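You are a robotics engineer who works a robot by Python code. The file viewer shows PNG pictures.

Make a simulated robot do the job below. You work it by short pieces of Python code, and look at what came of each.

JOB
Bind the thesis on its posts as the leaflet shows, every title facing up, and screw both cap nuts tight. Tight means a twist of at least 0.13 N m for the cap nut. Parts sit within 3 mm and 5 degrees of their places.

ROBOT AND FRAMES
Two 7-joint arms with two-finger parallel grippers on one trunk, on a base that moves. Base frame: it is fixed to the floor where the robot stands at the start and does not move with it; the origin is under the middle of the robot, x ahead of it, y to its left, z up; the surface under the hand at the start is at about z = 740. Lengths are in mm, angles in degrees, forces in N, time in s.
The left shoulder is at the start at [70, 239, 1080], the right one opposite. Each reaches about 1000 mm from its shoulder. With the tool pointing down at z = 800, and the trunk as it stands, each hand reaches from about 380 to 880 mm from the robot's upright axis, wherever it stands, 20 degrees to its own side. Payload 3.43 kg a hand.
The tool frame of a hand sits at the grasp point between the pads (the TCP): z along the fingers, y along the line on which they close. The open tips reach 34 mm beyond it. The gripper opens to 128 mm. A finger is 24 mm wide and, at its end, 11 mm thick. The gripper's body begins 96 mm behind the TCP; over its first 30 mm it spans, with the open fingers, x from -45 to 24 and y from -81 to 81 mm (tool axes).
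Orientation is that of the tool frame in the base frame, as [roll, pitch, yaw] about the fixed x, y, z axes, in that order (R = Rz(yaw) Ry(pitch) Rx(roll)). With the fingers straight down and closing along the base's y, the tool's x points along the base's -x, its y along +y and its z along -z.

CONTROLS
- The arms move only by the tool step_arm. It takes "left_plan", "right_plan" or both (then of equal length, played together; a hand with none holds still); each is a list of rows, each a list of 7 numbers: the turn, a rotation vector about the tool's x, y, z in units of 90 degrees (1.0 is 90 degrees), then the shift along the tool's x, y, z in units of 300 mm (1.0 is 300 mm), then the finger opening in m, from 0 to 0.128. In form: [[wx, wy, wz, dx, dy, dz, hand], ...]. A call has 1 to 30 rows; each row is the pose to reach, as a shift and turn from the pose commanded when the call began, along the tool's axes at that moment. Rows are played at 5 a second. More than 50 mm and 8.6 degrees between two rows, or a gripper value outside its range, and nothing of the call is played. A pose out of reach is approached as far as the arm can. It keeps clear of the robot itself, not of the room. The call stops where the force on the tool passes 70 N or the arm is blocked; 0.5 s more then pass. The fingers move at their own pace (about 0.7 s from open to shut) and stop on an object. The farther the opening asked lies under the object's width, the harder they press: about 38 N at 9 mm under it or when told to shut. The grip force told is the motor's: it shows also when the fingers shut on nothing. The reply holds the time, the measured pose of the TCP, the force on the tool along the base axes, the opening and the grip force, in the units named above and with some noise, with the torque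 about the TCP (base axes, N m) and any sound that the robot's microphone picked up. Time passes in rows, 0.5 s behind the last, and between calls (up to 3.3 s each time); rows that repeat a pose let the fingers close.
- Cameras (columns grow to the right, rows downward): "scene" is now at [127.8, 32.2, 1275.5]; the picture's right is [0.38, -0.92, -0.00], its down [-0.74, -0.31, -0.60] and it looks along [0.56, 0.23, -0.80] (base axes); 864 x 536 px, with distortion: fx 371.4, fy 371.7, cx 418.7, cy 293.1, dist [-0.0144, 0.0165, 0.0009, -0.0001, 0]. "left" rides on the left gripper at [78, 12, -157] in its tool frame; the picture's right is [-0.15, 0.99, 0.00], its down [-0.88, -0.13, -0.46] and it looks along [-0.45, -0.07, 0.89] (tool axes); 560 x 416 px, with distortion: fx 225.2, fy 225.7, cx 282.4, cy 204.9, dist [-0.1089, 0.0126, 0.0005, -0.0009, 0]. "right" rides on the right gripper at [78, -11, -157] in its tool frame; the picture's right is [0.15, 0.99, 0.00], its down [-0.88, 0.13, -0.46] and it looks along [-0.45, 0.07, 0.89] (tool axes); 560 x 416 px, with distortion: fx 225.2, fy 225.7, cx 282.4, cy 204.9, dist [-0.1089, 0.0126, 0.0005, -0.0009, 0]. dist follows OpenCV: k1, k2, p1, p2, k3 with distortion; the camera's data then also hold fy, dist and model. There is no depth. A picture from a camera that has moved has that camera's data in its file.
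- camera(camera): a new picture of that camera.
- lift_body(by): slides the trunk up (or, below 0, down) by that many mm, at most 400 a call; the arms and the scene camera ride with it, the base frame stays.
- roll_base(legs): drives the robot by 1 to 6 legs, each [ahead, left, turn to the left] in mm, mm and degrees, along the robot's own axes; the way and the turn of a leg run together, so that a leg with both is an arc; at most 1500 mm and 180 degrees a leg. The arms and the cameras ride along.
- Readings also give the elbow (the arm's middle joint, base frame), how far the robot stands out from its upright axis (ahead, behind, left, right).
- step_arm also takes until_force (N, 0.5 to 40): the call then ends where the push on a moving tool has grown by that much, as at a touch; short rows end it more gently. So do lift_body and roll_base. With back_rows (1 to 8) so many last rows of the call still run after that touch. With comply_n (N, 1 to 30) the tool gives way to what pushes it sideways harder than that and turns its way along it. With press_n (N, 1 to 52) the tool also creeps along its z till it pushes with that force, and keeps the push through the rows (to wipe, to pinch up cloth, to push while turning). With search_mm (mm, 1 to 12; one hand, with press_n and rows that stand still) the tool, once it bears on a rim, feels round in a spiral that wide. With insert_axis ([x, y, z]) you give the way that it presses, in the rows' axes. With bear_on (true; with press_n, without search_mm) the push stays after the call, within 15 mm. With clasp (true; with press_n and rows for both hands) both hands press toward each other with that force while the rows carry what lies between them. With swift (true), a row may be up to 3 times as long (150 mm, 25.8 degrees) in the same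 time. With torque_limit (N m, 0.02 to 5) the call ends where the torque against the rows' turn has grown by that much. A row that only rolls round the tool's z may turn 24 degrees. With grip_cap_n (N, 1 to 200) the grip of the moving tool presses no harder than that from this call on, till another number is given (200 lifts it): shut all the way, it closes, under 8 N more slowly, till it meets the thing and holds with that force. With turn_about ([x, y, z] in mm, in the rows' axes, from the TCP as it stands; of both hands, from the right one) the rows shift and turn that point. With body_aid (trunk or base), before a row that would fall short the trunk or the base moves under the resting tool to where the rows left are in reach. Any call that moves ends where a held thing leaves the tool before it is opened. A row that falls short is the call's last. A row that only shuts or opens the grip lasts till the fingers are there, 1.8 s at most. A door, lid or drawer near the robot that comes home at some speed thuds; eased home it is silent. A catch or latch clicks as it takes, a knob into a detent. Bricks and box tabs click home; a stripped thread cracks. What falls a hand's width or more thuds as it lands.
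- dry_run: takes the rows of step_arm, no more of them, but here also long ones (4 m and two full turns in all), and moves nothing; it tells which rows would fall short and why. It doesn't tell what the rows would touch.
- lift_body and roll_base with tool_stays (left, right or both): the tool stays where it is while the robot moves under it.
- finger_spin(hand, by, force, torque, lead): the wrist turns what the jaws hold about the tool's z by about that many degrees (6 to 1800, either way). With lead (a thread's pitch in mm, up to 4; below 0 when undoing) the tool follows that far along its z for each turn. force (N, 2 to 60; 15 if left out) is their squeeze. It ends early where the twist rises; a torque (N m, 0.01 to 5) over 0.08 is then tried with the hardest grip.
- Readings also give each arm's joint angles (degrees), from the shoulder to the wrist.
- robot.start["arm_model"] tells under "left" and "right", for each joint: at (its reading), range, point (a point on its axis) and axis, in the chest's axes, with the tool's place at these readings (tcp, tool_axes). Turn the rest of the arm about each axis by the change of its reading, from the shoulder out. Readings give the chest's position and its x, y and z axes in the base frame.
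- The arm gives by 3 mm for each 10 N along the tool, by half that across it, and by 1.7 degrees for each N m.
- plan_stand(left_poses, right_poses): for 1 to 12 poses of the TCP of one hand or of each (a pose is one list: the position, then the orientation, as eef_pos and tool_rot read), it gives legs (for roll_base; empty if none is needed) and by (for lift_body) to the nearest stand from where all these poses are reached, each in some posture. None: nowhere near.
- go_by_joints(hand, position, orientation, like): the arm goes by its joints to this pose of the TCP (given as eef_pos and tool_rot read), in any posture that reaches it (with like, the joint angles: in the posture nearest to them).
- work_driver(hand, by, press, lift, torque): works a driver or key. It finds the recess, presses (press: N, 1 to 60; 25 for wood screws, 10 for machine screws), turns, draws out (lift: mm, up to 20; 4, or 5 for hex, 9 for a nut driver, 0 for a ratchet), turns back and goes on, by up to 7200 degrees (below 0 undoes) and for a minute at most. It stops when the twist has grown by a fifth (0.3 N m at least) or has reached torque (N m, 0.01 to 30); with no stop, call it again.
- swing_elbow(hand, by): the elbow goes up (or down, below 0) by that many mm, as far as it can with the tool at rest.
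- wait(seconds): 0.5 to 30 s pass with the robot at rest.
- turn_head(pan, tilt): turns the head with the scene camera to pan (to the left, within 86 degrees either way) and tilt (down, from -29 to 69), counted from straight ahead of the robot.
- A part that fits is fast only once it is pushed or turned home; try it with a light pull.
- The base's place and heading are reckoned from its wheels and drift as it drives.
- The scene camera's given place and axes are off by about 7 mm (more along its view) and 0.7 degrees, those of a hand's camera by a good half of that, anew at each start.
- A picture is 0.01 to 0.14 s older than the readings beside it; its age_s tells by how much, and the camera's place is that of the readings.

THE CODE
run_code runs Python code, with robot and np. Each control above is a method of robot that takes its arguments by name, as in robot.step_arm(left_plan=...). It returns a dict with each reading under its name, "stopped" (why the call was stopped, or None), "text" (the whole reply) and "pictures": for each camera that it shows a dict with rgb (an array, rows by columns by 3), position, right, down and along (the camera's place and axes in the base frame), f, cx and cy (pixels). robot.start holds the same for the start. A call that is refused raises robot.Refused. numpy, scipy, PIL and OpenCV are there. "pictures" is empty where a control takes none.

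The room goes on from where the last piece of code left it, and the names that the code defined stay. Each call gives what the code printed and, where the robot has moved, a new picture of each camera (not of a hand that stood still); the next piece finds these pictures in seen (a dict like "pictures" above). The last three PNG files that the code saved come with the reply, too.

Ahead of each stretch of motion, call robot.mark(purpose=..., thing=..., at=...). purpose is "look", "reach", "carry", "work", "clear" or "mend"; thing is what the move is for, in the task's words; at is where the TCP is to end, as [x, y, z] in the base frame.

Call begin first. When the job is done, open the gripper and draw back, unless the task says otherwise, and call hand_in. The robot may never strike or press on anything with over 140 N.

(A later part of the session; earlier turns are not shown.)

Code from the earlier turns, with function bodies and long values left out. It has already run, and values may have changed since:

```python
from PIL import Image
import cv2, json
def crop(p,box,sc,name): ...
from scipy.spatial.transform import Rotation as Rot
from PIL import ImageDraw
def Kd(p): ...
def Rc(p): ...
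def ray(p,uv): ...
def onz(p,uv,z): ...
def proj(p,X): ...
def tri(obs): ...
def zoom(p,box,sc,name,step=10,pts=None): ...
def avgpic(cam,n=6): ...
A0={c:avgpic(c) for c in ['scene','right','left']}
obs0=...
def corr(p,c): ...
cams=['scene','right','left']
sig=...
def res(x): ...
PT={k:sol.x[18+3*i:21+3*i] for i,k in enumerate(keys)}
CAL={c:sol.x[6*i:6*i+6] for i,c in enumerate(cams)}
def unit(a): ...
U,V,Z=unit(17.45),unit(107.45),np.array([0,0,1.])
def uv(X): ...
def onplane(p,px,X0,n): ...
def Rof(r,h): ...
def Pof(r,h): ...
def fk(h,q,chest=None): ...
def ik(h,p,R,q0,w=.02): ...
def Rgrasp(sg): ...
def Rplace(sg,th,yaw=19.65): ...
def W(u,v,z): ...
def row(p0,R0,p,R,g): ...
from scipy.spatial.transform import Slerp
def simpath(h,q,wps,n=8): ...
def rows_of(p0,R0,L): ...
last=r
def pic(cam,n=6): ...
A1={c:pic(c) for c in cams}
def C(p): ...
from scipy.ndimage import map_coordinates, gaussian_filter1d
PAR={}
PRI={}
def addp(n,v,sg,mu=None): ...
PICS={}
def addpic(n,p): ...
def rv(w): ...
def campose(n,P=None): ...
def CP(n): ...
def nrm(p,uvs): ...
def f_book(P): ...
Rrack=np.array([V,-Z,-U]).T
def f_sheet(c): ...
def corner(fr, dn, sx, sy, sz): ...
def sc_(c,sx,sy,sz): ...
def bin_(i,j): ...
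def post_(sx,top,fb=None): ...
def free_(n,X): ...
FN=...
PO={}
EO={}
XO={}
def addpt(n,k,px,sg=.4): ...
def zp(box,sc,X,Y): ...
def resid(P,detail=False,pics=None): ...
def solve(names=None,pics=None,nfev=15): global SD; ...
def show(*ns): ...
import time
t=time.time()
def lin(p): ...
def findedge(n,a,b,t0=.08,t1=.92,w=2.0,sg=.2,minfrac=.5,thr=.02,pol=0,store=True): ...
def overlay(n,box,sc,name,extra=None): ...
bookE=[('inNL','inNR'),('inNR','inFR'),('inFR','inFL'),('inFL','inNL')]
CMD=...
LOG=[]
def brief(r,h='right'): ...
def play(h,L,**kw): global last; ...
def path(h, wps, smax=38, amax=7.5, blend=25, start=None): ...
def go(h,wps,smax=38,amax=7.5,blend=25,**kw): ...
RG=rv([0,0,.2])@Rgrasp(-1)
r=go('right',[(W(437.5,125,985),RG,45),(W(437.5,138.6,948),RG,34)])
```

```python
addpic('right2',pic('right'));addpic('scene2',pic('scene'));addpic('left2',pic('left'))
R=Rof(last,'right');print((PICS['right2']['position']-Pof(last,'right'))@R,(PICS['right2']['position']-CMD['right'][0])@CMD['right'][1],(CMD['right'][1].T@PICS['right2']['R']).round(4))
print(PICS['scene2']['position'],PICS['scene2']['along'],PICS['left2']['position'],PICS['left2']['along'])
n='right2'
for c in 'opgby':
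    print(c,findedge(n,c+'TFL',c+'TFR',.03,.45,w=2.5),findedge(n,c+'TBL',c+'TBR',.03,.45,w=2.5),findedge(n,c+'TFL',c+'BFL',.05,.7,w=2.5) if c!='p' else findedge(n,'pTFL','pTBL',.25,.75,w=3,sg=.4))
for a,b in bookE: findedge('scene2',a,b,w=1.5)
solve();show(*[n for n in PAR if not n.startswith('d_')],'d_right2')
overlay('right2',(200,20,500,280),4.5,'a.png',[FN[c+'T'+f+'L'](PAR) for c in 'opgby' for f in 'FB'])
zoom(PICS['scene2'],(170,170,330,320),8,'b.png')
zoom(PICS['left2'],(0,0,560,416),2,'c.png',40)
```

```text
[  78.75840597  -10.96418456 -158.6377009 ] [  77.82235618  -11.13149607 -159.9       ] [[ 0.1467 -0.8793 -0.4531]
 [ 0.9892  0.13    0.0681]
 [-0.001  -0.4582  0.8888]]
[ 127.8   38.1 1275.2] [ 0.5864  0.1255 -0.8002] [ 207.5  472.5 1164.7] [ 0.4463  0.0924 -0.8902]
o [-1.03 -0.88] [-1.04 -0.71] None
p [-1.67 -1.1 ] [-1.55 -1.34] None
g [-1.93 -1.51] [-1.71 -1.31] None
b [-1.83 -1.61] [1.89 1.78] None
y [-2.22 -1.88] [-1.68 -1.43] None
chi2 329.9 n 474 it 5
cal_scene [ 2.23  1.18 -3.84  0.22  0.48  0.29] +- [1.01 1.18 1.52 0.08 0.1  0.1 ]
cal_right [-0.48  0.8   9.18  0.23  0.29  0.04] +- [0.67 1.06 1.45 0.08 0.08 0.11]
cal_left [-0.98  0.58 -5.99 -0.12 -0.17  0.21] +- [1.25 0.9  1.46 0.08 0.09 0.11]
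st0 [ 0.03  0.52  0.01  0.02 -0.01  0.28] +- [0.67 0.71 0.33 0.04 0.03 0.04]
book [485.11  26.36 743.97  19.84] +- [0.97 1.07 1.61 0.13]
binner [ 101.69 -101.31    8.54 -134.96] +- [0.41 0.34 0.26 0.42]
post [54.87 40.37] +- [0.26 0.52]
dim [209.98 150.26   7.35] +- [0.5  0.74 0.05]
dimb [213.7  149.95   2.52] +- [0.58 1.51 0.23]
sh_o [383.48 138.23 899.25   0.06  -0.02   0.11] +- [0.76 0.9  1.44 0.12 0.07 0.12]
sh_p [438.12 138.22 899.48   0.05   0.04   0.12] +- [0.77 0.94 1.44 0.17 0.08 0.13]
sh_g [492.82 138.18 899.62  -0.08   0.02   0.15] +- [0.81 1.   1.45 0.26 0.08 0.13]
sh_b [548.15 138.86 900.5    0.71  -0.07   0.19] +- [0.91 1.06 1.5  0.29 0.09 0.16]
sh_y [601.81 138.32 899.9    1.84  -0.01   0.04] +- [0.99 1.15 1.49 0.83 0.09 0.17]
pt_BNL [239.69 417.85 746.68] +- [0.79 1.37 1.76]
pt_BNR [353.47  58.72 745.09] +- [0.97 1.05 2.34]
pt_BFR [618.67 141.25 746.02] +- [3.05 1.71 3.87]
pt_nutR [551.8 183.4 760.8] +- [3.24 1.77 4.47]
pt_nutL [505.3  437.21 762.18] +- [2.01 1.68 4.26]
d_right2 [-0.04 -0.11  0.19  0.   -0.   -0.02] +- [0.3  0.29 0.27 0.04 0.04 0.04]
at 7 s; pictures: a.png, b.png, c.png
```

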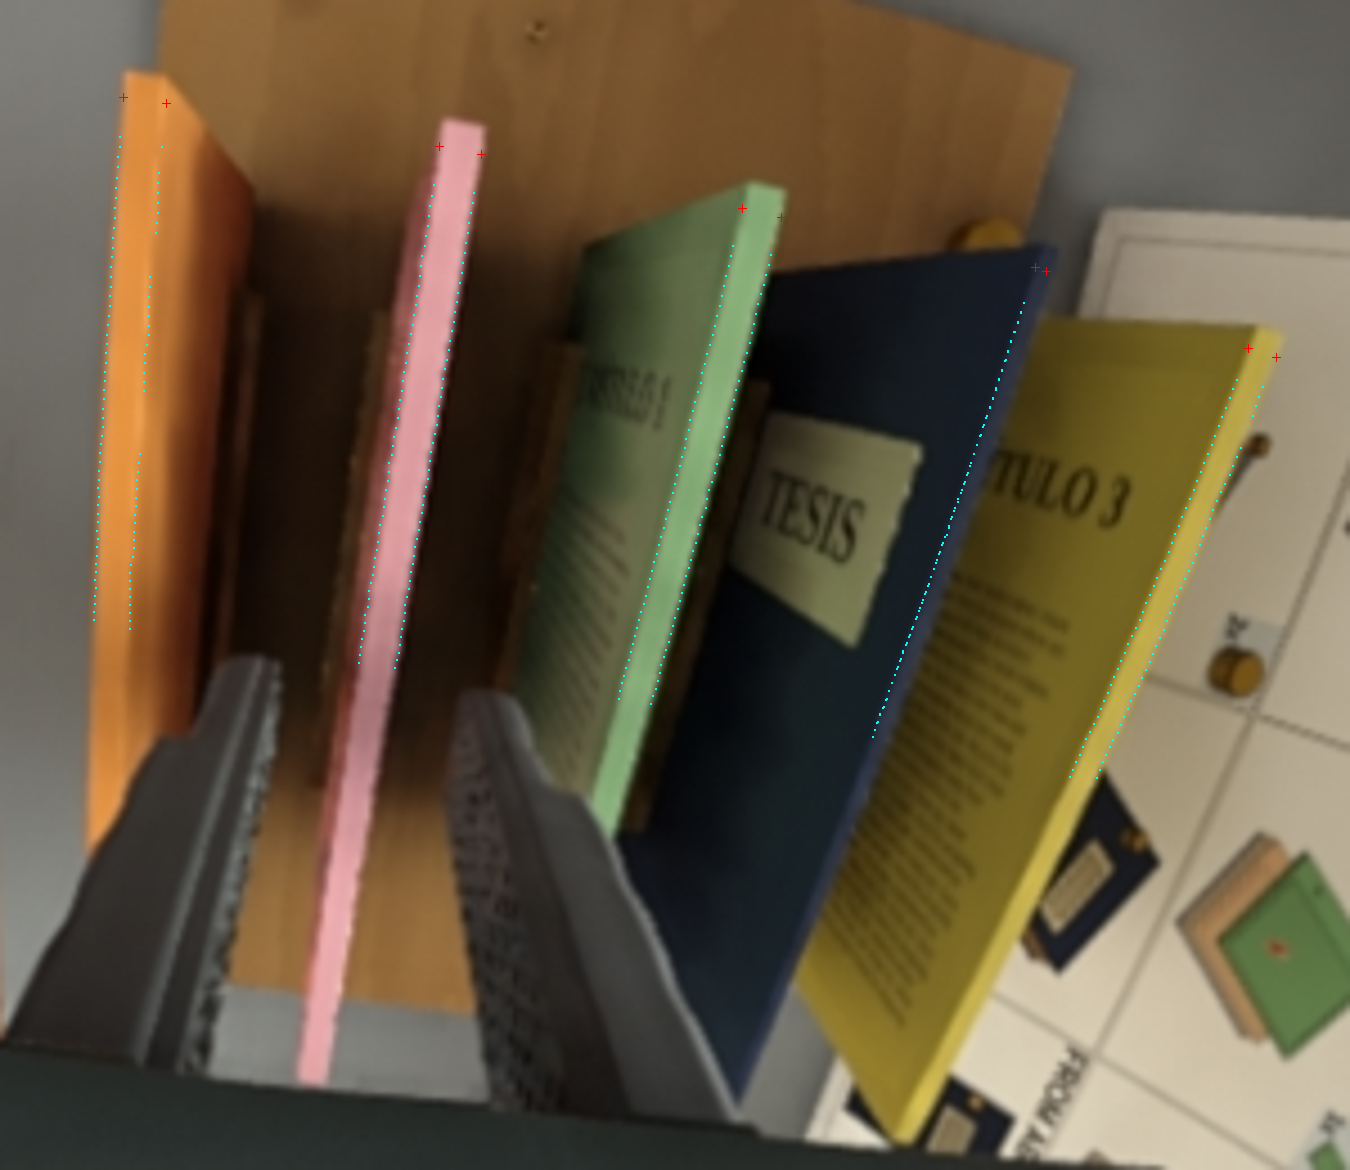

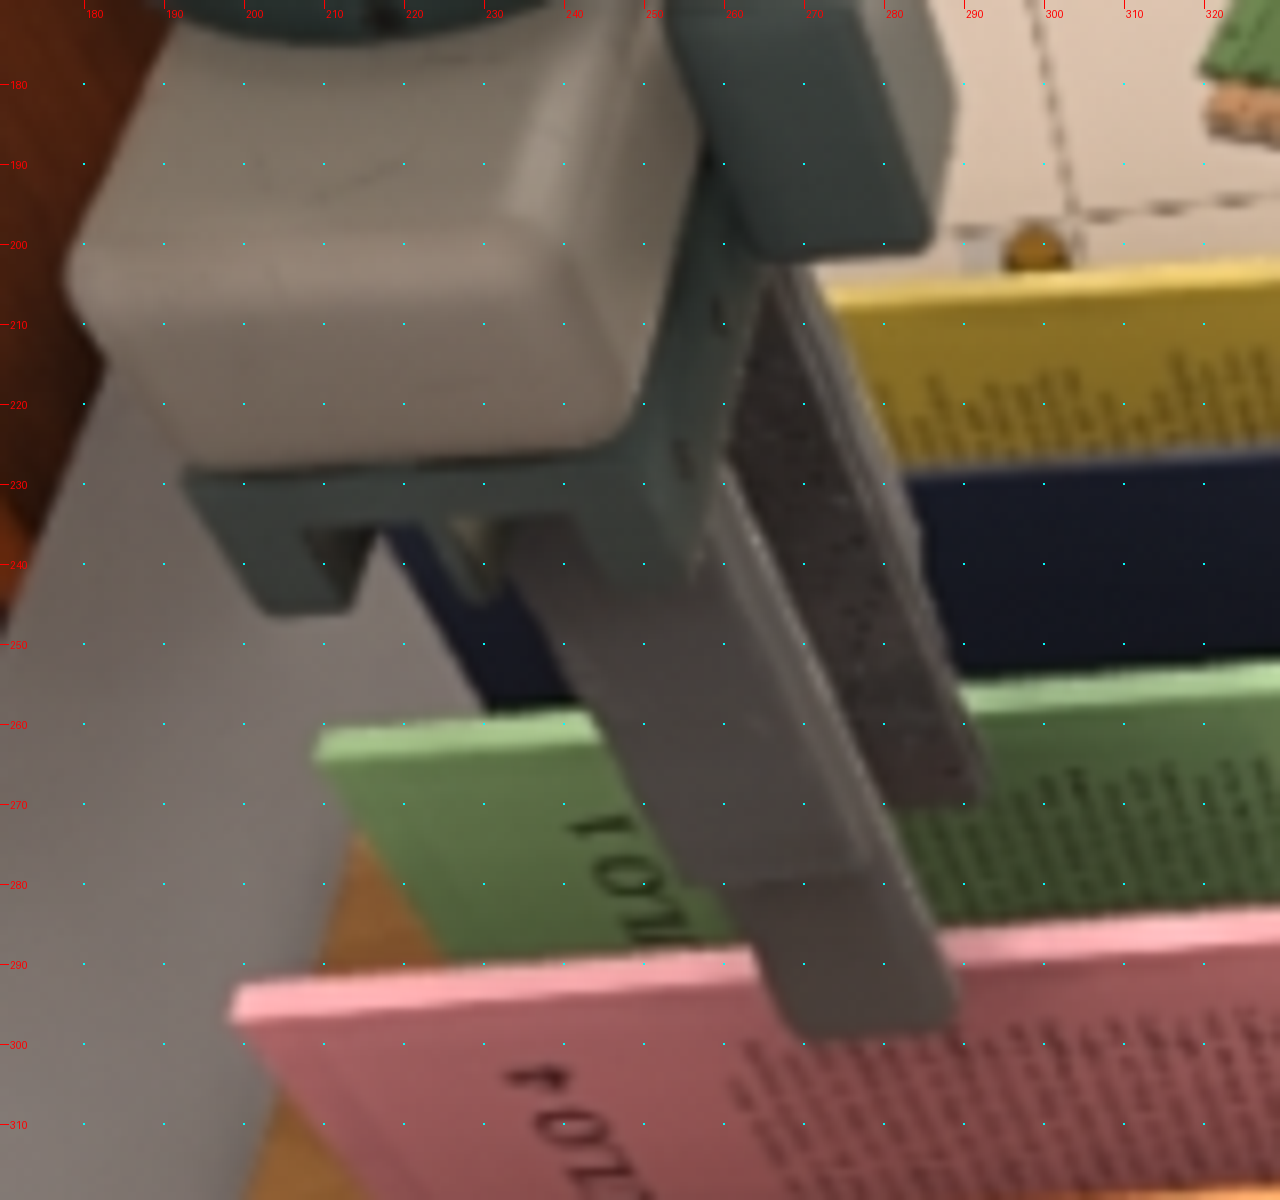

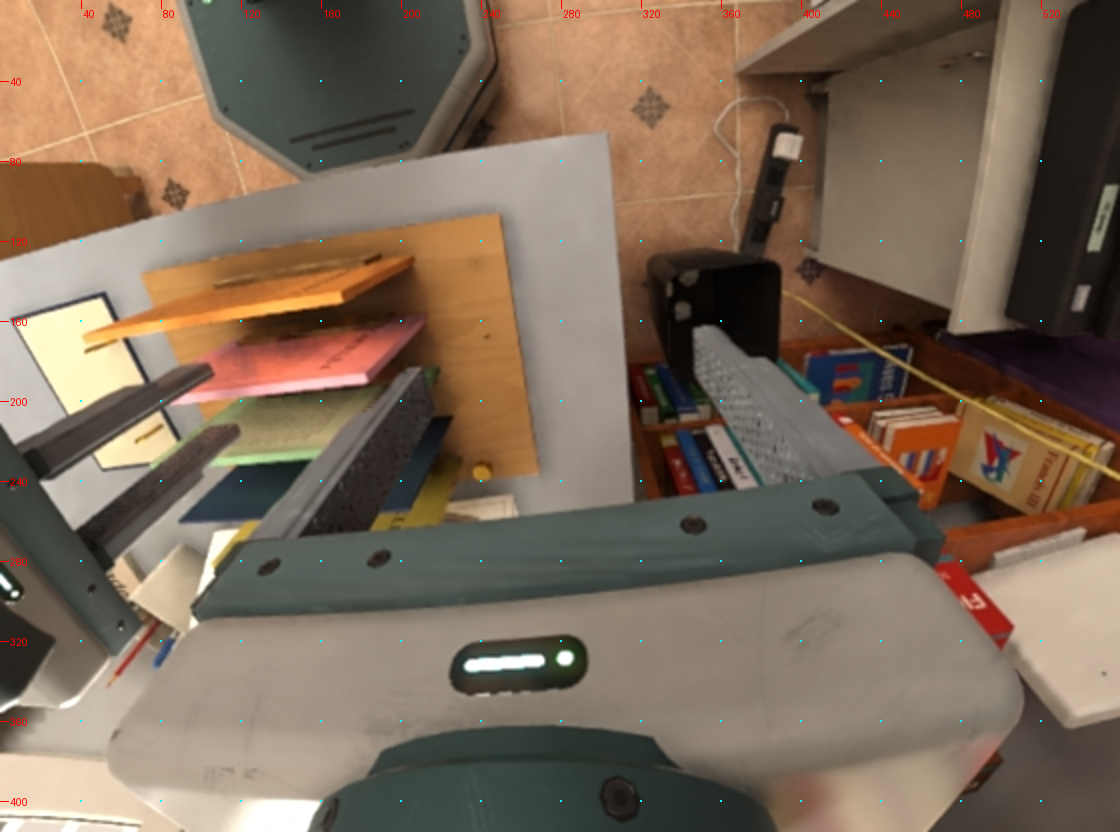

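```python
for k,XY in dict(oTFL=(125,71),oTBL=(168,77),pTFL=(444,118),pTBL=(486,125),gTFL=(749,181),gTBL=(787,190),bTBL=(1058,247),yTFL=(1255,326),yTBL=(1284,334),gBFL=(582,246),oBBL=(255,190)).items(): addpt('right2',k,zp((200,20),4.5,*XY),.4 if k[1]=='T' else .8)
EO.pop(('right2','bTBL','bTBR'))
solve()
for c in 'gby': print(findedge('right2',c+'TFL',c+'BFL',.05,.4 if c=='y' else .7,w=2.5))
solve();show(*[n for n in PAR if not n.startswith('d_')],'d_right2','d_right1','d_right0')
for k,v in resid(PAR,True).items():
    if np.abs(v).max()>.7: print(k,v.round(2))
```

```text
chi2 227.2 n 494 it 5
[-0.14 -0.01]
[-0.29 -0.41]
[-0.03 -0.23]
chi2 230.4 n 500 it 2
cal_scene [ 1.45 -0.25 -2.81  0.18  0.38  0.17] +- [0.97 1.11 1.49 0.08 0.09 0.09]
cal_right [ 0.52  2.82 10.67  0.28  0.37 -0.08] +- [0.51 0.76 1.37 0.07 0.07 0.1 ]
cal_left [ 1.19  1.02 -5.45 -0.1  -0.1   0.08] +- [0.81 0.89 1.45 0.08 0.08 0.1 ]
st0 [ 0.01  0.76  0.06  0.02 -0.02  0.29] +- [0.66 0.71 0.33 0.04 0.03 0.04]
book [486.78  28.65 742.98  20.  ] +- [0.61 0.54 1.54 0.11]
binner [ 101.78 -101.47    8.55 -135.15] +- [0.39 0.33 0.26 0.41]
post [54.94 40.44] +- [0.25 0.52]
dim [210.35 150.47   7.35] +- [0.45 0.7  0.05]
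dimb [213.87 150.38   3.49] +- [0.51 1.47 0.19]
sh_o [385.01 140.   898.55   0.11  -0.01   0.27] +- [0.45 0.44 1.41 0.11 0.07 0.11]
sh_p [439.71 140.29 898.8    0.04   0.04   0.28] +- [0.41 0.41 1.41 0.17 0.08 0.11]
sh_g [494.48 140.4  898.91  -0.03   0.02   0.31] +- [0.4  0.4  1.42 0.2  0.07 0.11]
sh_b [550.13 141.23 899.78   0.57  -0.07   0.16] +- [0.48 0.42 1.47 0.27 0.08 0.14]
sh_y [603.65 140.72 899.07   1.57  -0.02   0.23] +- [0.56 0.46 1.47 0.71 0.09 0.15]
pt_BNL [239.89 420.08 745.89] +- [0.79 0.9  1.7 ]
pt_BNR [354.84  60.7  744.14] +- [0.77 0.67 2.3 ]
pt_BFR [620.2  144.07 744.97] +- [2.95 1.25 3.85]
pt_nutR [553.01 186.07 759.95] +- [3.17 1.36 4.45]
pt_nutL [505.93 440.19 761.22] +- [1.98 1.03 4.24]
d_right2 [-0.06 -0.07  0.42  0.02 -0.01 -0.01] +- [0.3  0.29 0.26 0.04 0.04 0.04]
d_right1 [-0.21  0.42 -0.06 -0.04 -0.04  0.03] +- [0.28 0.27 0.25 0.04 0.04 0.03]
d_right0 [ 0.29 -0.29 -0.28  0.03  0.05 -0.02] +- [0.28 0.27 0.27 0.04 0.03 0.03]
('scene0', 'oTFL') [0.11 0.73]
('right0', 'pTFR') [ 0.75 -0.03]
('scene1', 'gTFL') [-0.01  0.89]
('left1', 'oTFL') [-0.56 -0.74]
('scene0', 'bTBL', 'bTBR') [0.76 0.65]
at 7 s; pictures: none, as the robot has not moved
```

```python
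p=CP('right2');pc,Rcm,_=CMD['right']
for dz in (0,1.5):
  for n,op in (('right1',128),('right2',34)):
    tips=[pc+Z*dz+Rcm@np.array([x,y*op/2,z]) for y in(-1,1) for x,z in ((12,34),(-12,34),(12,0),(12,-40))]
    if dz: zoom(PICS[n],(140,145,420,275),5,'a.png' if op==128 else 'b.png',10,proj(p,tips))
zoom(PICS['scene2'],(230,230,310,310),12,'c.png',10,proj(CP('scene2'),[pc+Z*1.5+Rcm@np.array([x,y,34]) for x in (-12,12) for y in (-28,17)]))
```

```text
at 7 s; pictures: a.png, b.png, c.png
```

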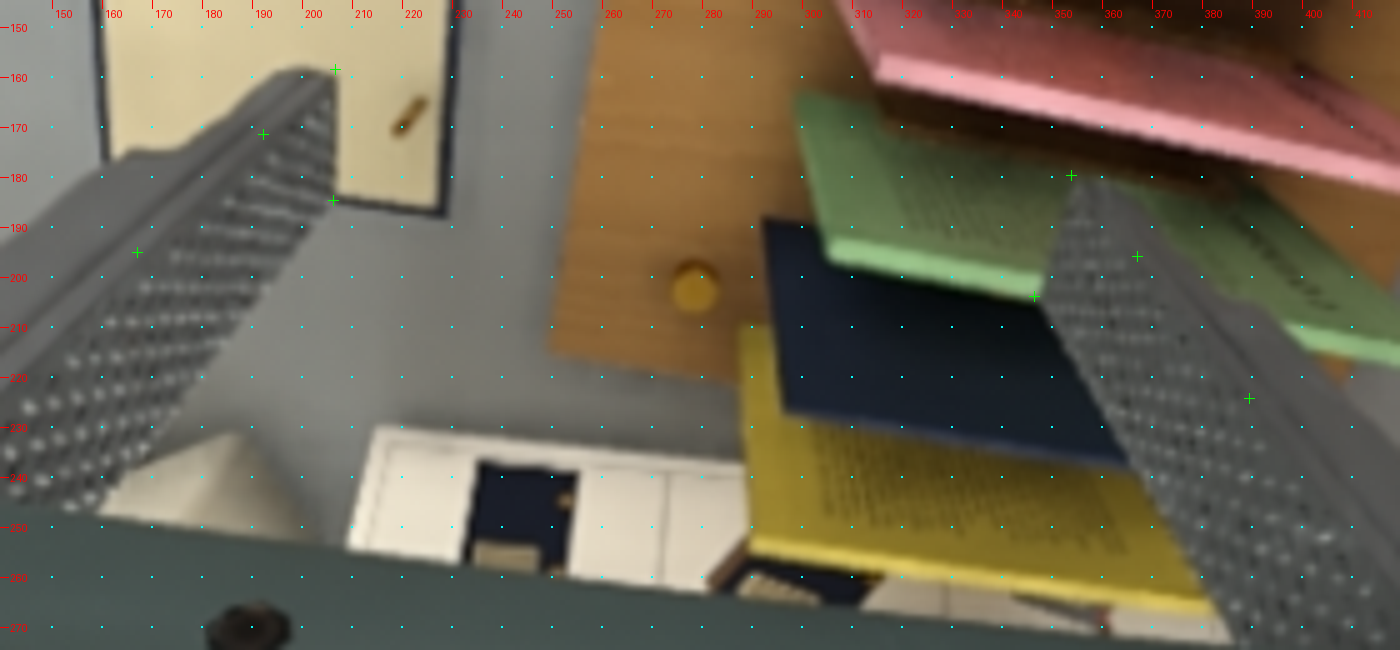

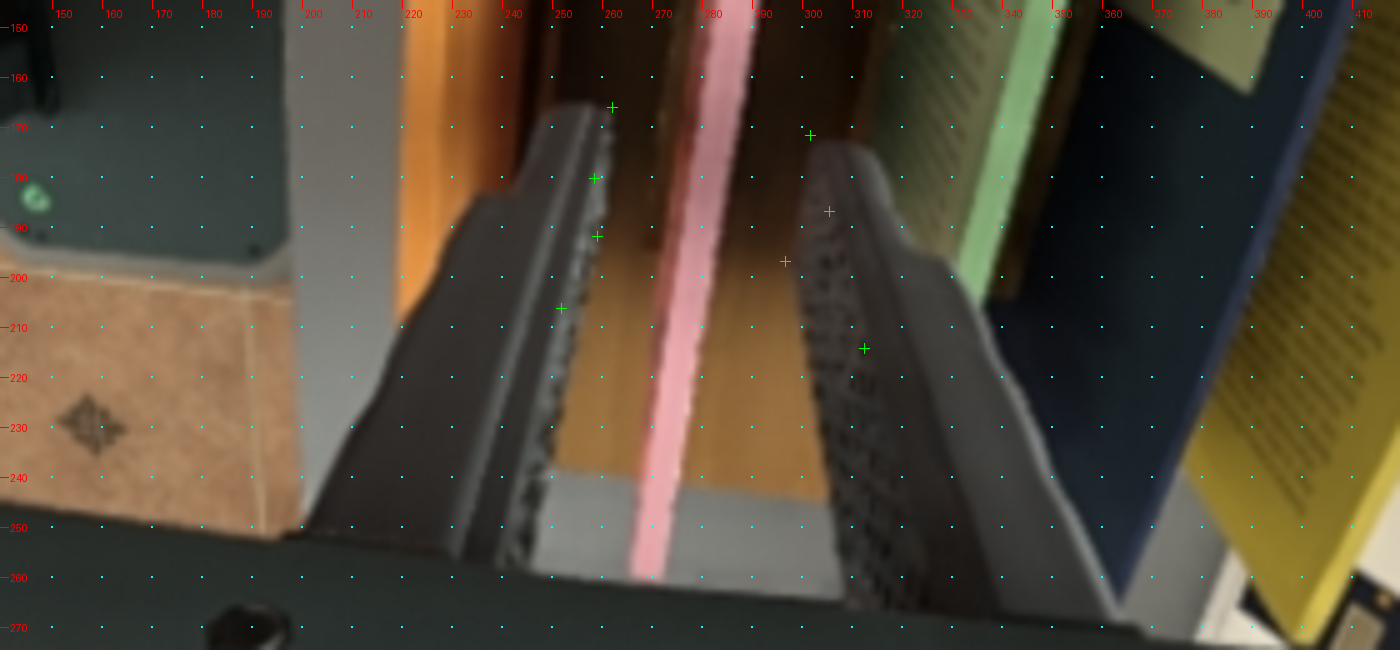

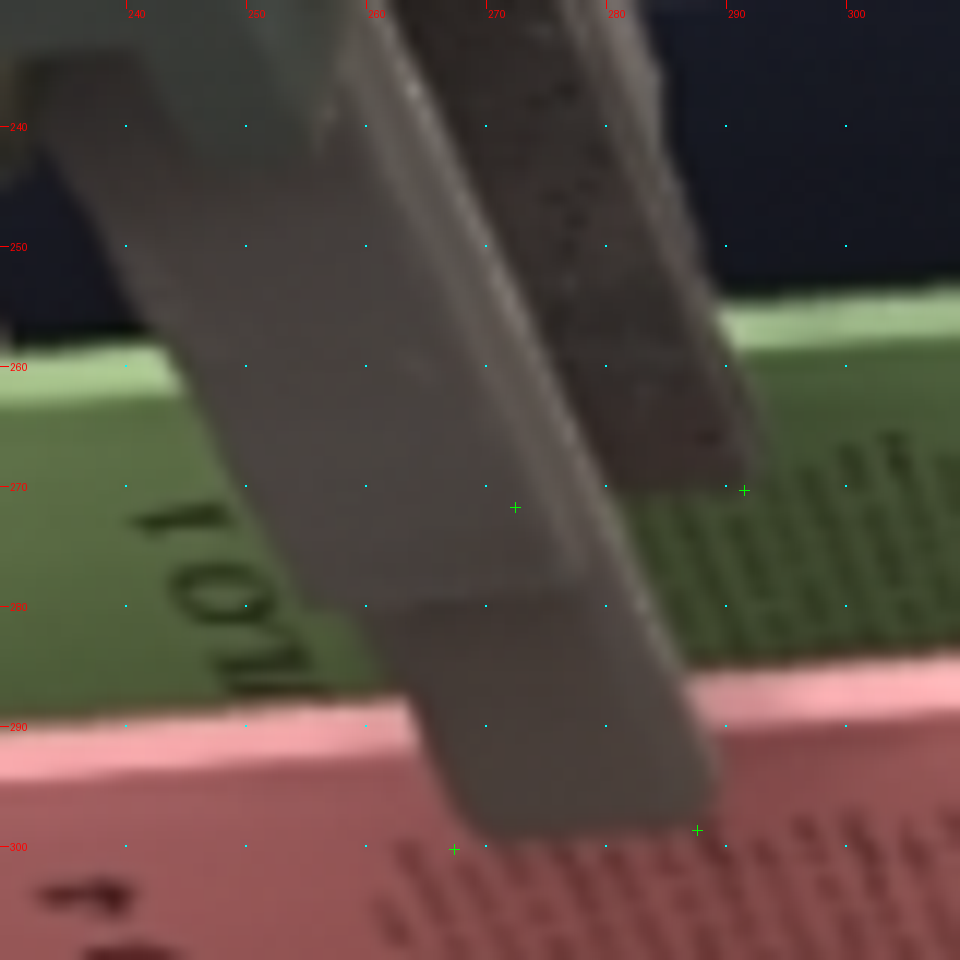

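```python
CMD['right'][0]=CMD['right'][0]+W(.4,-.8,1.4)
RG=rv([0,0,.2])@Rgrasp(-1)
inrack=set('opgby')
def boxd(X,o,R,lo,hi):
    x=(X-o)@R;return np.linalg.norm(np.maximum(np.maximum(np.array(lo)-x,x-np.array(hi)),0),axis=1).min()
sheetpts=np.array([[x,0,z] for x in np.linspace(-107,107,23) for z in np.linspace(3,155,16)])
def handpts(g):
    P=[[x,y,z] for x in(-45,0,26) for y in np.linspace(-68,68,7) for z in(-96,-126,-150)]+[[x,s*(g/2+t),z] for x in(-12,12) for s in(-1,1) for t,z in((0,34),(11,34),(15,6),(0,6),(15,-30),(17,-90),(17,-110))]+[[100,y,z] for y in(-40,20) for z in(-145,-190)]
    return np.array(P,float)
def clearance(L,held=True,skip='',start=None,h='right'):
    res={};prev=start or CMD[h]
    for i,cur in enumerate(L):
        sl=Slerp([0,1],Rot.from_matrix([prev[1],cur[1]]))
        for t in (.33,.66,1):
            p=prev[0]+(cur[0]-prev[0])*t;R=sl(t).as_matrix();g=prev[2]+(cur[2]-prev[2])*t
            X=(np.r_[sheetpts,handpts(7)] if held else handpts(g))@R.T+p
            d={'table':X[:,2].min()-740,'posts':boxd(X,*f_book(PAR),[-58,-3,0],[58,3,41]),'cup':boxd(X,W(0,0,0),np.array([U,V,Z]).T,[700,-260,740],[800,-150,920]),
               'leaf':boxd(X,W(693,-132,740),np.array([U,V,Z]).T@rv([0,25,0]),[0,0,0],[5,480,360])}
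            for c in inrack-set(skip): d[c]=boxd(X,*f_sheet(c)(PAR),[-107,0,-3.5],[107,152,3.5])
            for k,v in d.items():
                if k not in res or v<res[k][0]: res[k]=(round(float(v),1),i)
        prev=cur
    print(len(L),res)
def hover(hole_t,dz,th):
    R=Rplace(-1,th,PAR['book'][3]);return PAR['book'][:3]+Z*(PAR['post'][1]+dz)-R@np.array(hole_t),R
ph,Rh=hover([0,0,141],16,11);print(uv(ph))
def carry(u,ph,Rh):
    Rm=Slerp([0,1],Rot.from_matrix([RG,Rh]))
    return [(W(u,140,972),RG,0),(W(u,-85,985),RG,0),(W((u+ph@U)/2,-185,965),Rm(.5).as_matrix(),0),(ph+Z*40,Rh,0),(ph,Rh,0)]
st=(W(439.7,140.3,902),RG,0)
clearance(path('right',carry(439.7,ph,Rh),start=st,smax=44,amax=8.2),skip='p',start=st)
L=path('right',[(W(439.7,140.3,930),RG,32),(st[0],RG,24)],smax=20,blend=10)+[(st[0],RG,12),(st[0],RG,0),(st[0],RG,0),(st[0],RG,0)]
r=play('right',L)
```

```text
[ 479.1 -256.9  826.3]
23 {'table': (13.3, 0), 'posts': (14.7, 22), 'cup': (114.1, 21), 'leaf': (127.1, 22), 'b': (78.4, 16), 'o': (32.9, 0), 'g': (32.9, 0), 'y': (109.8, 17)}
t 9.5 uvz [439.4 139.9 901.9] err [-0.3 -0.4 -0.1] [0.1  0.1  0.05] F [ 0.4 -0.1  0.3] M [ 0.06 -0.06 -0.01] open 6.3 38.0 stop None
   > right joints allow a turn about the tool's z of: [180.0, -190.0]
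at 10 s; pictures: scene, right
```

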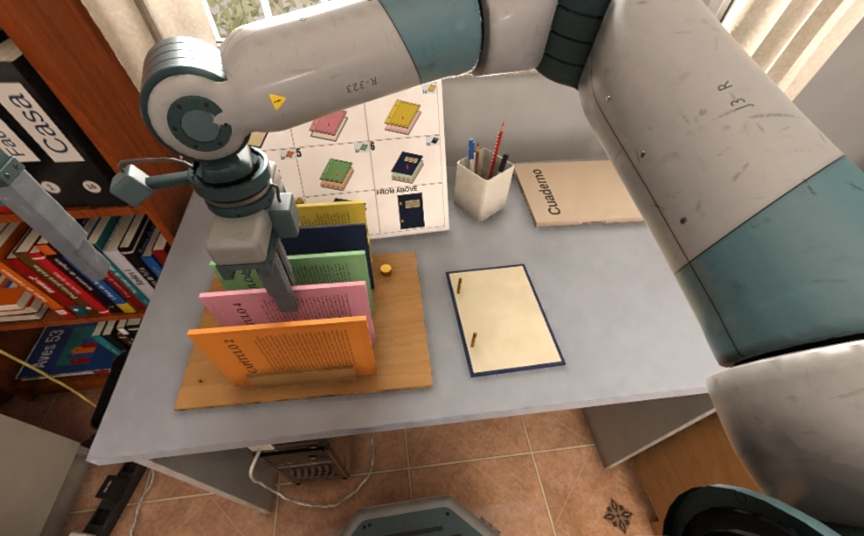

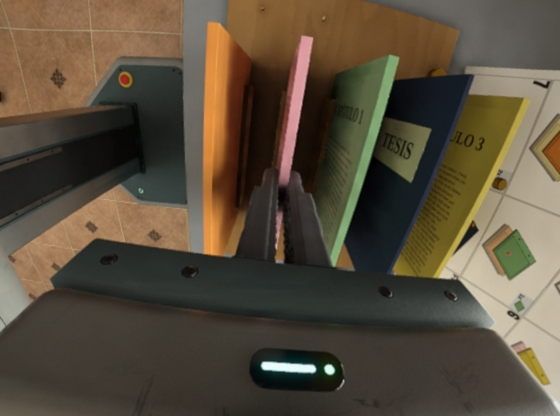

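```python
addpic('right3',pic('right'))
robot.mark(purpose='carry',thing='pink chapter',at=ph.tolist())
r=go('right',carry(439.7,ph,Rh),smax=44,amax=8.2)
inrack.discard('p')
print(r['right_joint angles'],uv(np.array(r['right_elbow'])),r['chest position'])
for c in cams: addpic(c+'4',pic(c))
zoom(PICS['scene4'],(430,230,600,390),8,'a.png');zoom(PICS['right4'],(200,20,400,220),6,'b.png');zoom(PICS['left4'],(0,130,130,260),8,'c.png')
```

```text
t 15.1 uvz [ 478.1 -257.4  826.6] err [-1.  -0.5  0.3] [-0.1  0.1 -0. ] F [-0.8 -0.1 -1.8] M [-0.14  0.    0.  ] open 6.3 38.0 stop None
   > right joints allow a turn about the tool's z of: [210.0, -160.0]
[61.6, 76.5, -89.2, 105.8, -12.0, 55.8, -21.4] [ 217.9 -640.4 1020.5] [3.6, 0.1, 1080.0]
at 15 s; pictures: scene, right, a.png, b.png, c.png
```

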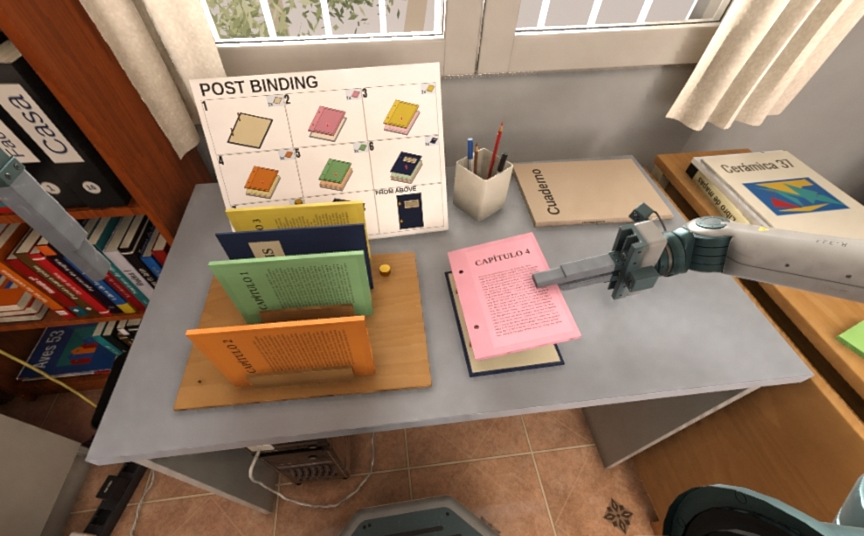

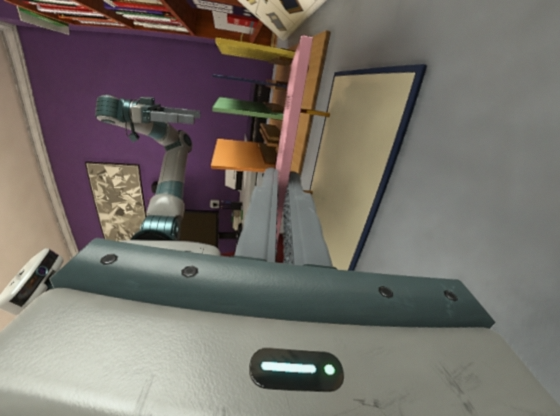

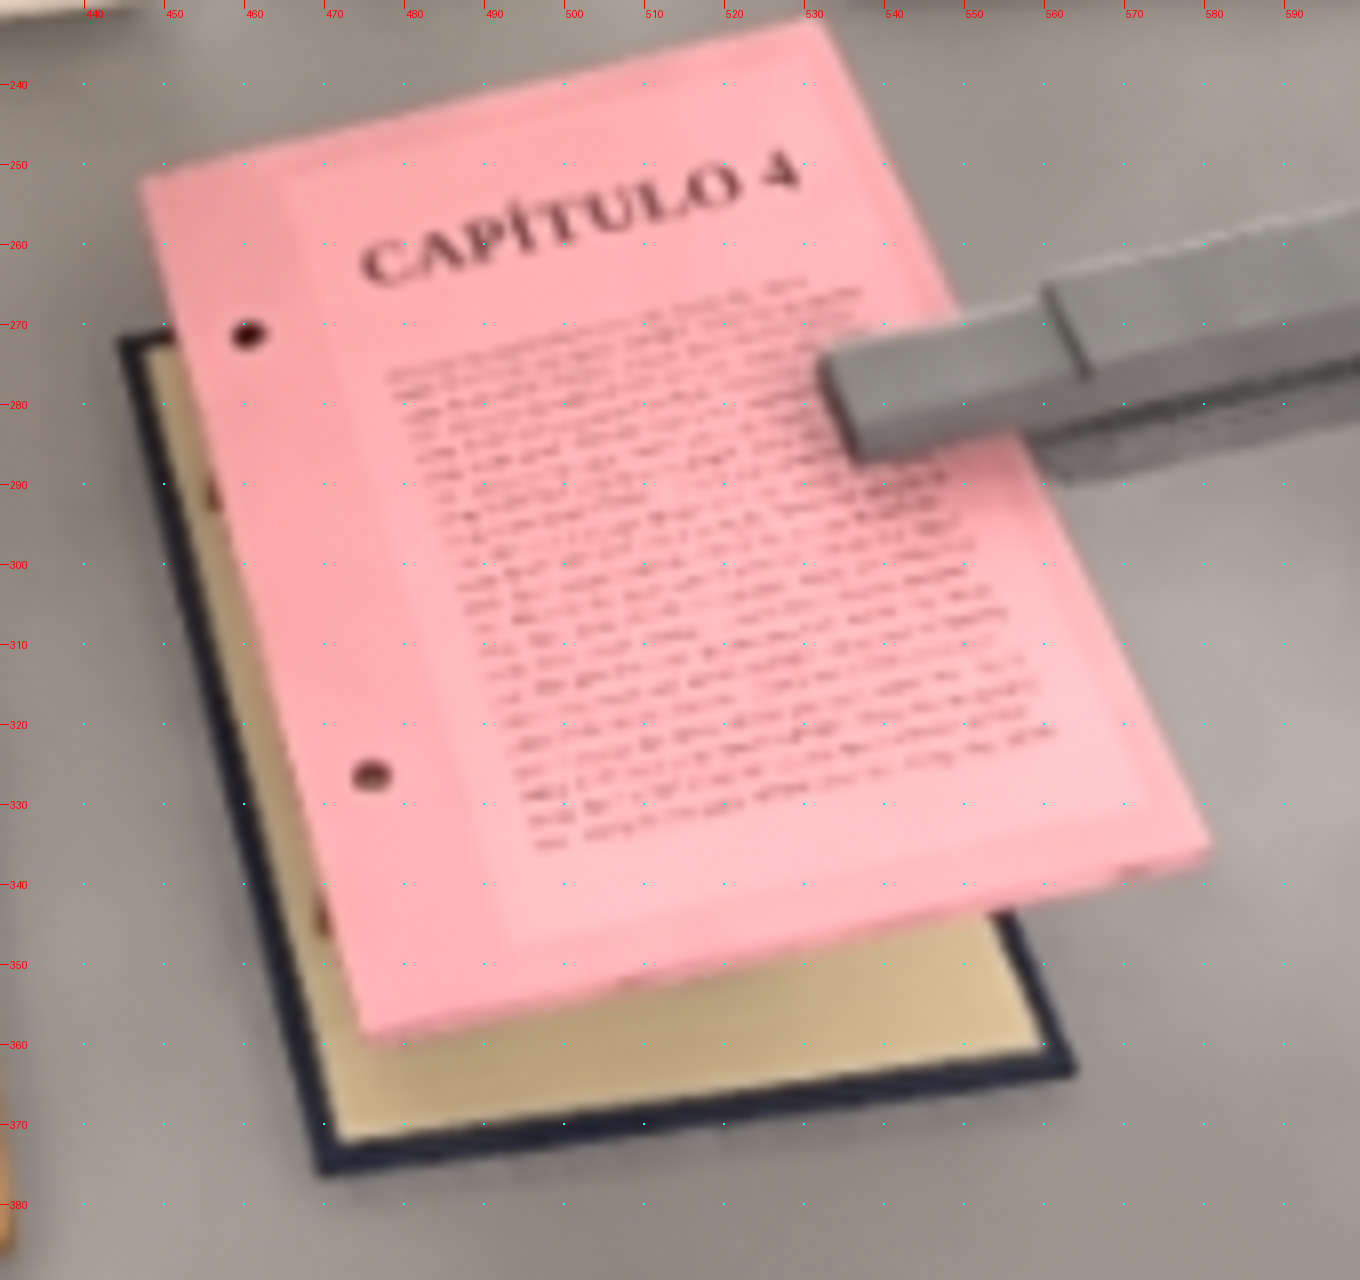

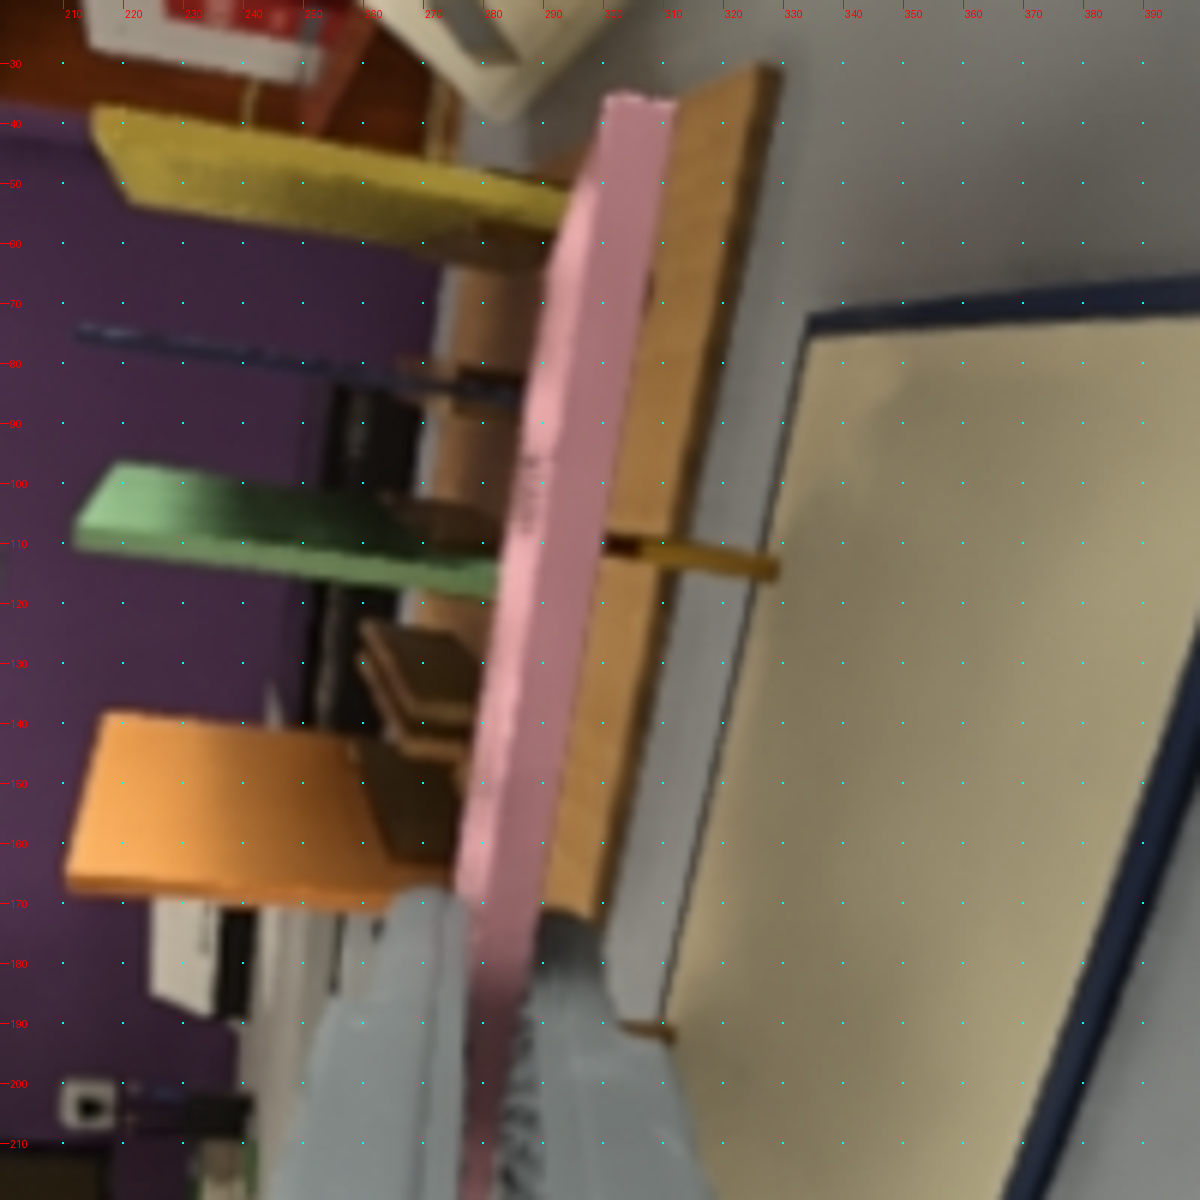

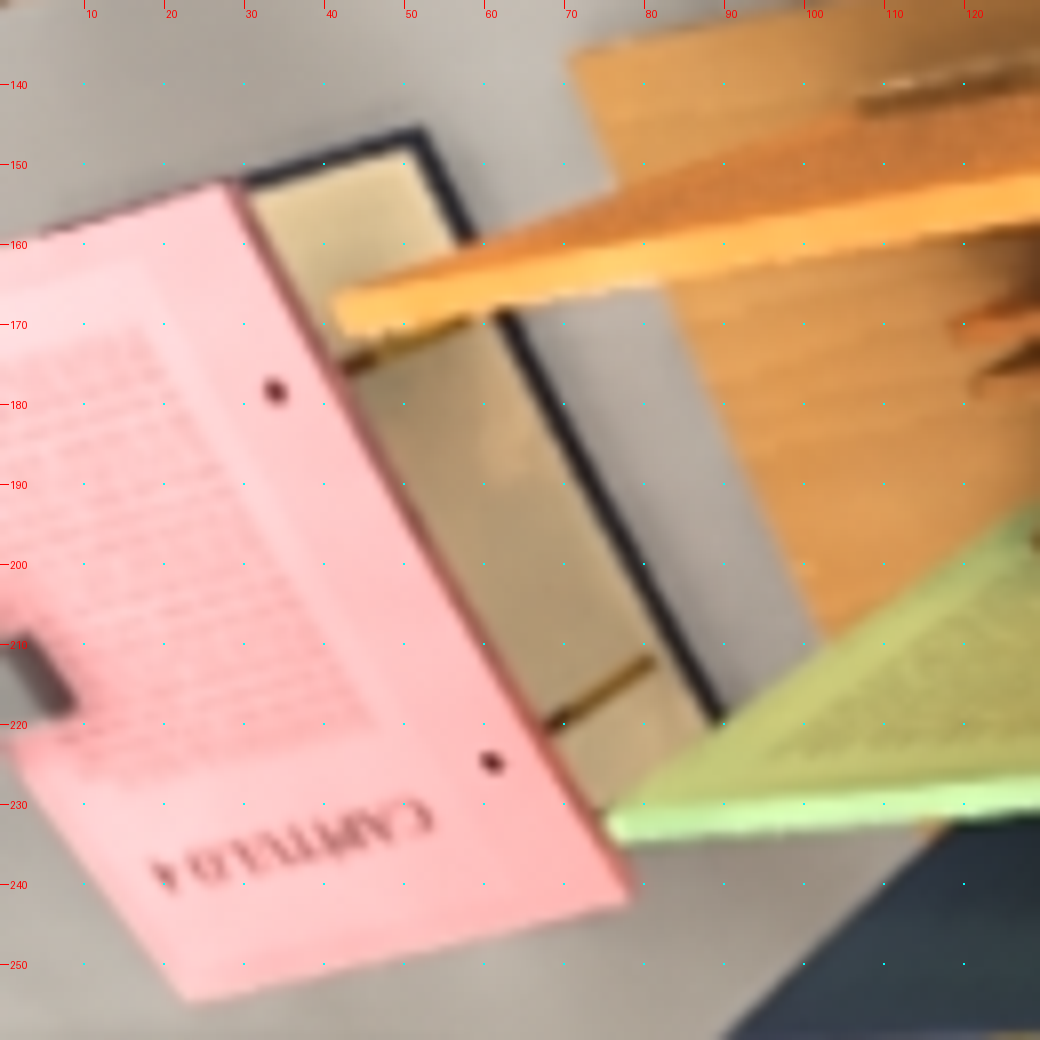

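```python
addp('hole',[138],3)
def addheld(tag,p,R,dn='dim',hn='hole',dep=3.2):
    Rs=R@np.array([[1,0,0],[0,0,1],[0,-1,0.]]).T;o=p+R[:,2]*dep
    addp('h_'+tag,np.zeros(6),[4,4,4,2,2,2])
    fr=lambda P:(o+Rs@P['h_'+tag][:3],Rs@rv(P['h_'+tag][3:]))
    FR[tag]=fr
    for a,sy in (('T',0),('B',1)):
        for b,sz in (('F',1),('B',-1)):
            for d,sx in (('L',1),('R',-1)): FN[tag+a+b+d]=corner(fr,dn,sx,sy,sz)
    for d,sx in (('F',1),('N',-1)):
        for e,sz in (('t',1),('m',0),('b',-1)):
            FN[tag+'h'+d+e]=(lambda sx,sz:lambda P:fr(P)[0]+fr(P)[1]@np.array([sx*P['post'][0],P[hn][0],sz*P[dn][2]/2]))(sx,sz)
FR={}
def blob(n,k,r=4,sg=.2,px=None,bright=False):
    img=PICS[n]['rgb'].astype(float);q=np.array(px if px is not None else proj(CP(n),FN[k](PAR))[0])
    yy,xx=np.mgrid[:img.shape[0],:img.shape[1]];q0=q.copy()
    for it in range(4):
        d=np.hypot(xx-q[0],yy-q[1]);bg=np.median(img[(d>r)&(d<r+1.3)],0);m=d<=r
        w=np.linalg.norm(img[m]-bg,axis=1);w=np.clip(w/w.max(),.15,.6)-.15
        q=np.array([(xx[m]*w).sum(),(yy[m]*w).sum()])/w.sum()
    addpt(n,k,q,sg);return q.round(2),(q-q0).round(2)
def ridge(n,a,b,t0,t1,w=3.5,sg=.2):
    p=CP(n);img=lin(PICS[n]);A,B=FN[a](PAR),FN[b](PAR);ts=np.linspace(t0,t1,12)
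    q=proj(p,A+np.outer(ts,B-A));d=q[-1]-q[0];d/=np.linalg.norm(d);nn=np.array([-d[1],d[0]]);ss=np.arange(-w,w+.01,.1);off=0
    for it in range(3):
        G=q[:,None]+nn*(ss+off)[None,:,None]
        pr=np.stack([map_coordinates(img[...,c],[G[...,1],G[...,0]],order=3) for c in range(3)],-1)
        bg=pr[:,:1]+(pr[:,-1:]-pr[:,:1])*np.linspace(0,1,len(ss))[None,:,None]
        wv=np.linalg.norm(pr-bg,axis=2)*((bg-pr).sum(2)>0);wv=wv/wv.max(1,keepdims=True);wd=(wv>.5).sum(1)*.1;wv=np.clip(wv,.25,.7)-.25
        off+=np.median((wv*ss).sum(1)/wv.sum(1))
    EO[(n,a,b)]=(nrm(PICS[n],[q[6]+nn*off]),sg,q+nn*off);return round(off,2),np.median(wd).round(1)
addheld('P',*CMD['right'][:2])
def statics(i,w=1.6):
    for cam in ('scene','left'):
        n=cam+str(i)
        if n not in PICS: continue
        for c in inrack&set('og'):
            findedge(n,c+'TBL',c+'TBR',.1 if cam=='scene' else .6,.92,w=w);findedge(n,c+('TBR' if cam=='scene' else 'TFR'),c+('BBR' if cam=='scene' else 'BFR'),.05,.9 if cam=='scene' else .5,w=2,sg=.4)
def heldobs(T,i,w=2.5):
    n='scene%s'%i
    print('S',findedge(n,T+'TFL',T+'BFL',w=w),findedge(n,T+'TFL',T+'TFR',w=w),findedge(n,T+'BBL',T+'BBR',w=w,sg=.3),findedge(n,T+'TBR',T+'BBR',w=w,sg=.3),blob(n,T+'hFt'),blob(n,T+'hNt'))
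    n='right%s'%i
    print('R',findedge(n,T+'TBL',T+'TBR',.03,.38,w=w),findedge(n,T+'TFL',T+'TBL',.25,.75,w=w,sg=.4),findedge(n,T+'BFL',T+'BFR',.05,.6,w=w,sg=.3))
    n='left%s'%i
    print('L',findedge(n,T+'TFL',T+'BFL',w=w),blob(n,T+'hFt',3),blob(n,T+'hNt',3))
statics(4);heldobs('P',4)
print(findedge('scene4','inNL','inNR'),findedge('scene4','inFL','inNL',w=1.5),findedge('left4','inFL','inNL',.2,.65,w=1.5),findedge('left4','inNL','inNR',.05,.35,w=1.5))
print(findedge('right4','inFR','inFL',w=3),findedge('right4','inFL','inNL',.05,.7,w=2,sg=.4),findedge('right4','inNR','inFR',.3,.95,w=3))
for n in ['scene0','scene1','scene2','left0','left1','left4','right4']:
    print(n,ridge(n,'pFb','pFt',.1,.65,w=4.5 if n=='right4' else 3.5),ridge(n,'pNb','pNt',.1,.65) if n[0]=='s' or n=='left0' else '')
print(ridge('right4','pNb','pNt',.05,.2))
addpt('right4','pFb',zp((200,20),6,777,571));addpt('right4','pNb',zp((200,20),6,673,1034))
for k,XY in dict(oTFR=(66,891),gTFR=(72,548),yTBR=(92,104)).items(): addpt('right4',k,zp((200,20),6,*XY),.6)
for c in 'ogy': findedge('right3',c+'TFL',c+'TFR',.03,.4,w=2.5);findedge('right3',c+'TBL',c+'TBR',.03,.4,w=2.5);findedge('right3',c+'TFL',c+'TBL',.25,.75,w=2.5,sg=.4)
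solve();heldobs('P',4,1.5);solve()
show('cal_scene','cal_right','cal_left','book','post','dim','hole','h_P','d_scene4','d_right4','d_left4','d_right3')
for k,v in resid(PAR,True).items():
    if np.abs(v).max()>.5 and k[0][-1] in '34': print(k,v.round(2))
def offs(T,b=''):
    o,R=f_book(PAR)
    for e in 'tmb': print(e,[((FN[T+'h'+d+e](PAR)-FN[b+'p'+d+'t'](PAR))@R).round(2) for d in 'NF'])
    Rs=FR[T](PAR)[1];print('tilt',np.degrees(np.arcsin(Rs[2,:2])).round(2))
offs('P')
overlay('scene4',(430,230,600,390),7,'a.png',[FN['Ph'+d+'t'](PAR) for d in 'NF']);overlay('right4',(260,20,440,260),5,'b.png',[FN[k](PAR) for k in ['pFt','pFb','pNb','PhFm']])
```

```text
S [-0.66 -0.86] [-0.47 -1.05] [-0.13 -0.55] [1.32 0.96] (array([460.59, 271.41]), array([1.1 , 0.64])) (array([475.98, 326.51]), array([1.39, 0.51]))
R None [0.99 0.61] [1.83 2.09]
L [-0.75 -1.03] (array([ 61.03, 224.84]), array([-0.96, -0.98])) (array([ 33.98, 178.51]), array([-0.76, -0.83]))
[-0.01 -0.03] [ 0.01 -0.14] [-0.03  0.03] [0.51 0.48]
[1.3  1.01] None [2.27 2.71]
scene0 (np.float64(-0.25), np.float64(3.0)) (np.float64(-0.26), np.float64(3.2))
scene1 (np.float64(-0.33), np.float64(3.0)) (np.float64(-0.25), np.float64(3.3))
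scene2 (np.float64(-0.35), np.float64(2.9)) (np.float64(-0.22), np.float64(3.2))
left0 (np.float64(-0.09), np.float64(2.6)) (np.float64(-0.13), np.float64(2.4))
left1 (np.float64(-0.06), np.float64(2.3)) 
left4 (np.float64(0.5), np.float64(2.3)) 
right4 (np.float64(0.7), np.float64(4.5)) 
(np.float64(1.33), np.float64(3.5))
chi2 460.1 n 590 it 6
S [-0.22 -0.25] [-0.03 -0.03] [ 0.03 -0.01] None (array([460.59, 271.41]), array([0.39, 0.18])) (array([475.98, 326.51]), array([0.37, 0.35]))
R None [ 0.14 -0.04] [1.07 1.16]
L [0.19 0.  ] (array([ 61.03, 224.84]), array([ 0.04, -0.07])) (array([ 33.98, 178.51]), array([ 0.53, -0.05]))
chi2 425.6 n 588 it 3
cal_scene [ 0.32  0.34 -2.8   0.22  0.49  0.22] +- [0.82 0.73 1.17 0.07 0.08 0.07]
cal_right [ 0.76  2.37 10.86  0.18  0.4  -0.01] +- [0.44 0.42 0.85 0.05 0.06 0.07]
cal_left [ 1.37  1.2  -5.51 -0.16 -0.03  0.13] +- [0.68 0.59 1.06 0.07 0.07 0.07]
book [487.54  28.61 741.14  19.94] +- [0.32 0.4  0.44 0.08]
post [54.76 41.12] +- [0.14 0.49]
dim [210.44 151.39   7.3 ] +- [0.36 0.46 0.04]
hole [138.42] +- [0.46]
h_P [-0.97 -1.42 -1.29  0.42 -0.25  0.15] +- [0.37 0.7  0.92 0.32 0.2  0.11]
d_scene4 [-0.1   0.05 -0.02  0.01 -0.01 -0.01] +- [0.26 0.25 0.28 0.03 0.03 0.03]
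d_right4 [ 0.29 -0.02  0.46 -0.03  0.08  0.04] +- [0.29 0.28 0.28 0.04 0.04 0.04]
d_left4 [ 0.07  0.39 -0.12 -0.03 -0.01 -0.01] +- [0.28 0.25 0.27 0.04 0.03 0.03]
d_right3 [ 0.32  0.08 -0.46  0.01  0.02  0.03] +- [0.22 0.23 0.21 0.04 0.03 0.03]
('left4', 'PhNt') [-0.53 -0.15]
('right4', 'pFb') [3.59 0.38]
('right4', 'pNb') [3.15 1.14]
('right4', 'oTFR') [1.14 0.8 ]
('right4', 'gTFR') [1.23 0.19]
('right4', 'yTBR') [ 1.07 -0.27]
('right4', 'PBFL', 'PBFR') [0.67 1.34]
('right4', 'inNR', 'inFR') [0.38 0.51]
('right4', 'pNb', 'pNt') [0.61]
t [array([-2.06, -0.13, 20.43]), array([-2.06,  0.37, 20.85])]
m [array([-2.05, -0.8 , 16.84]), array([-2.05, -0.3 , 17.26])]
b [array([-2.03, -1.47, 13.25]), array([-2.03, -0.97, 13.67])]
tilt [  0.22 -10.58]
at 15 s; pictures: a.png, b.png
```

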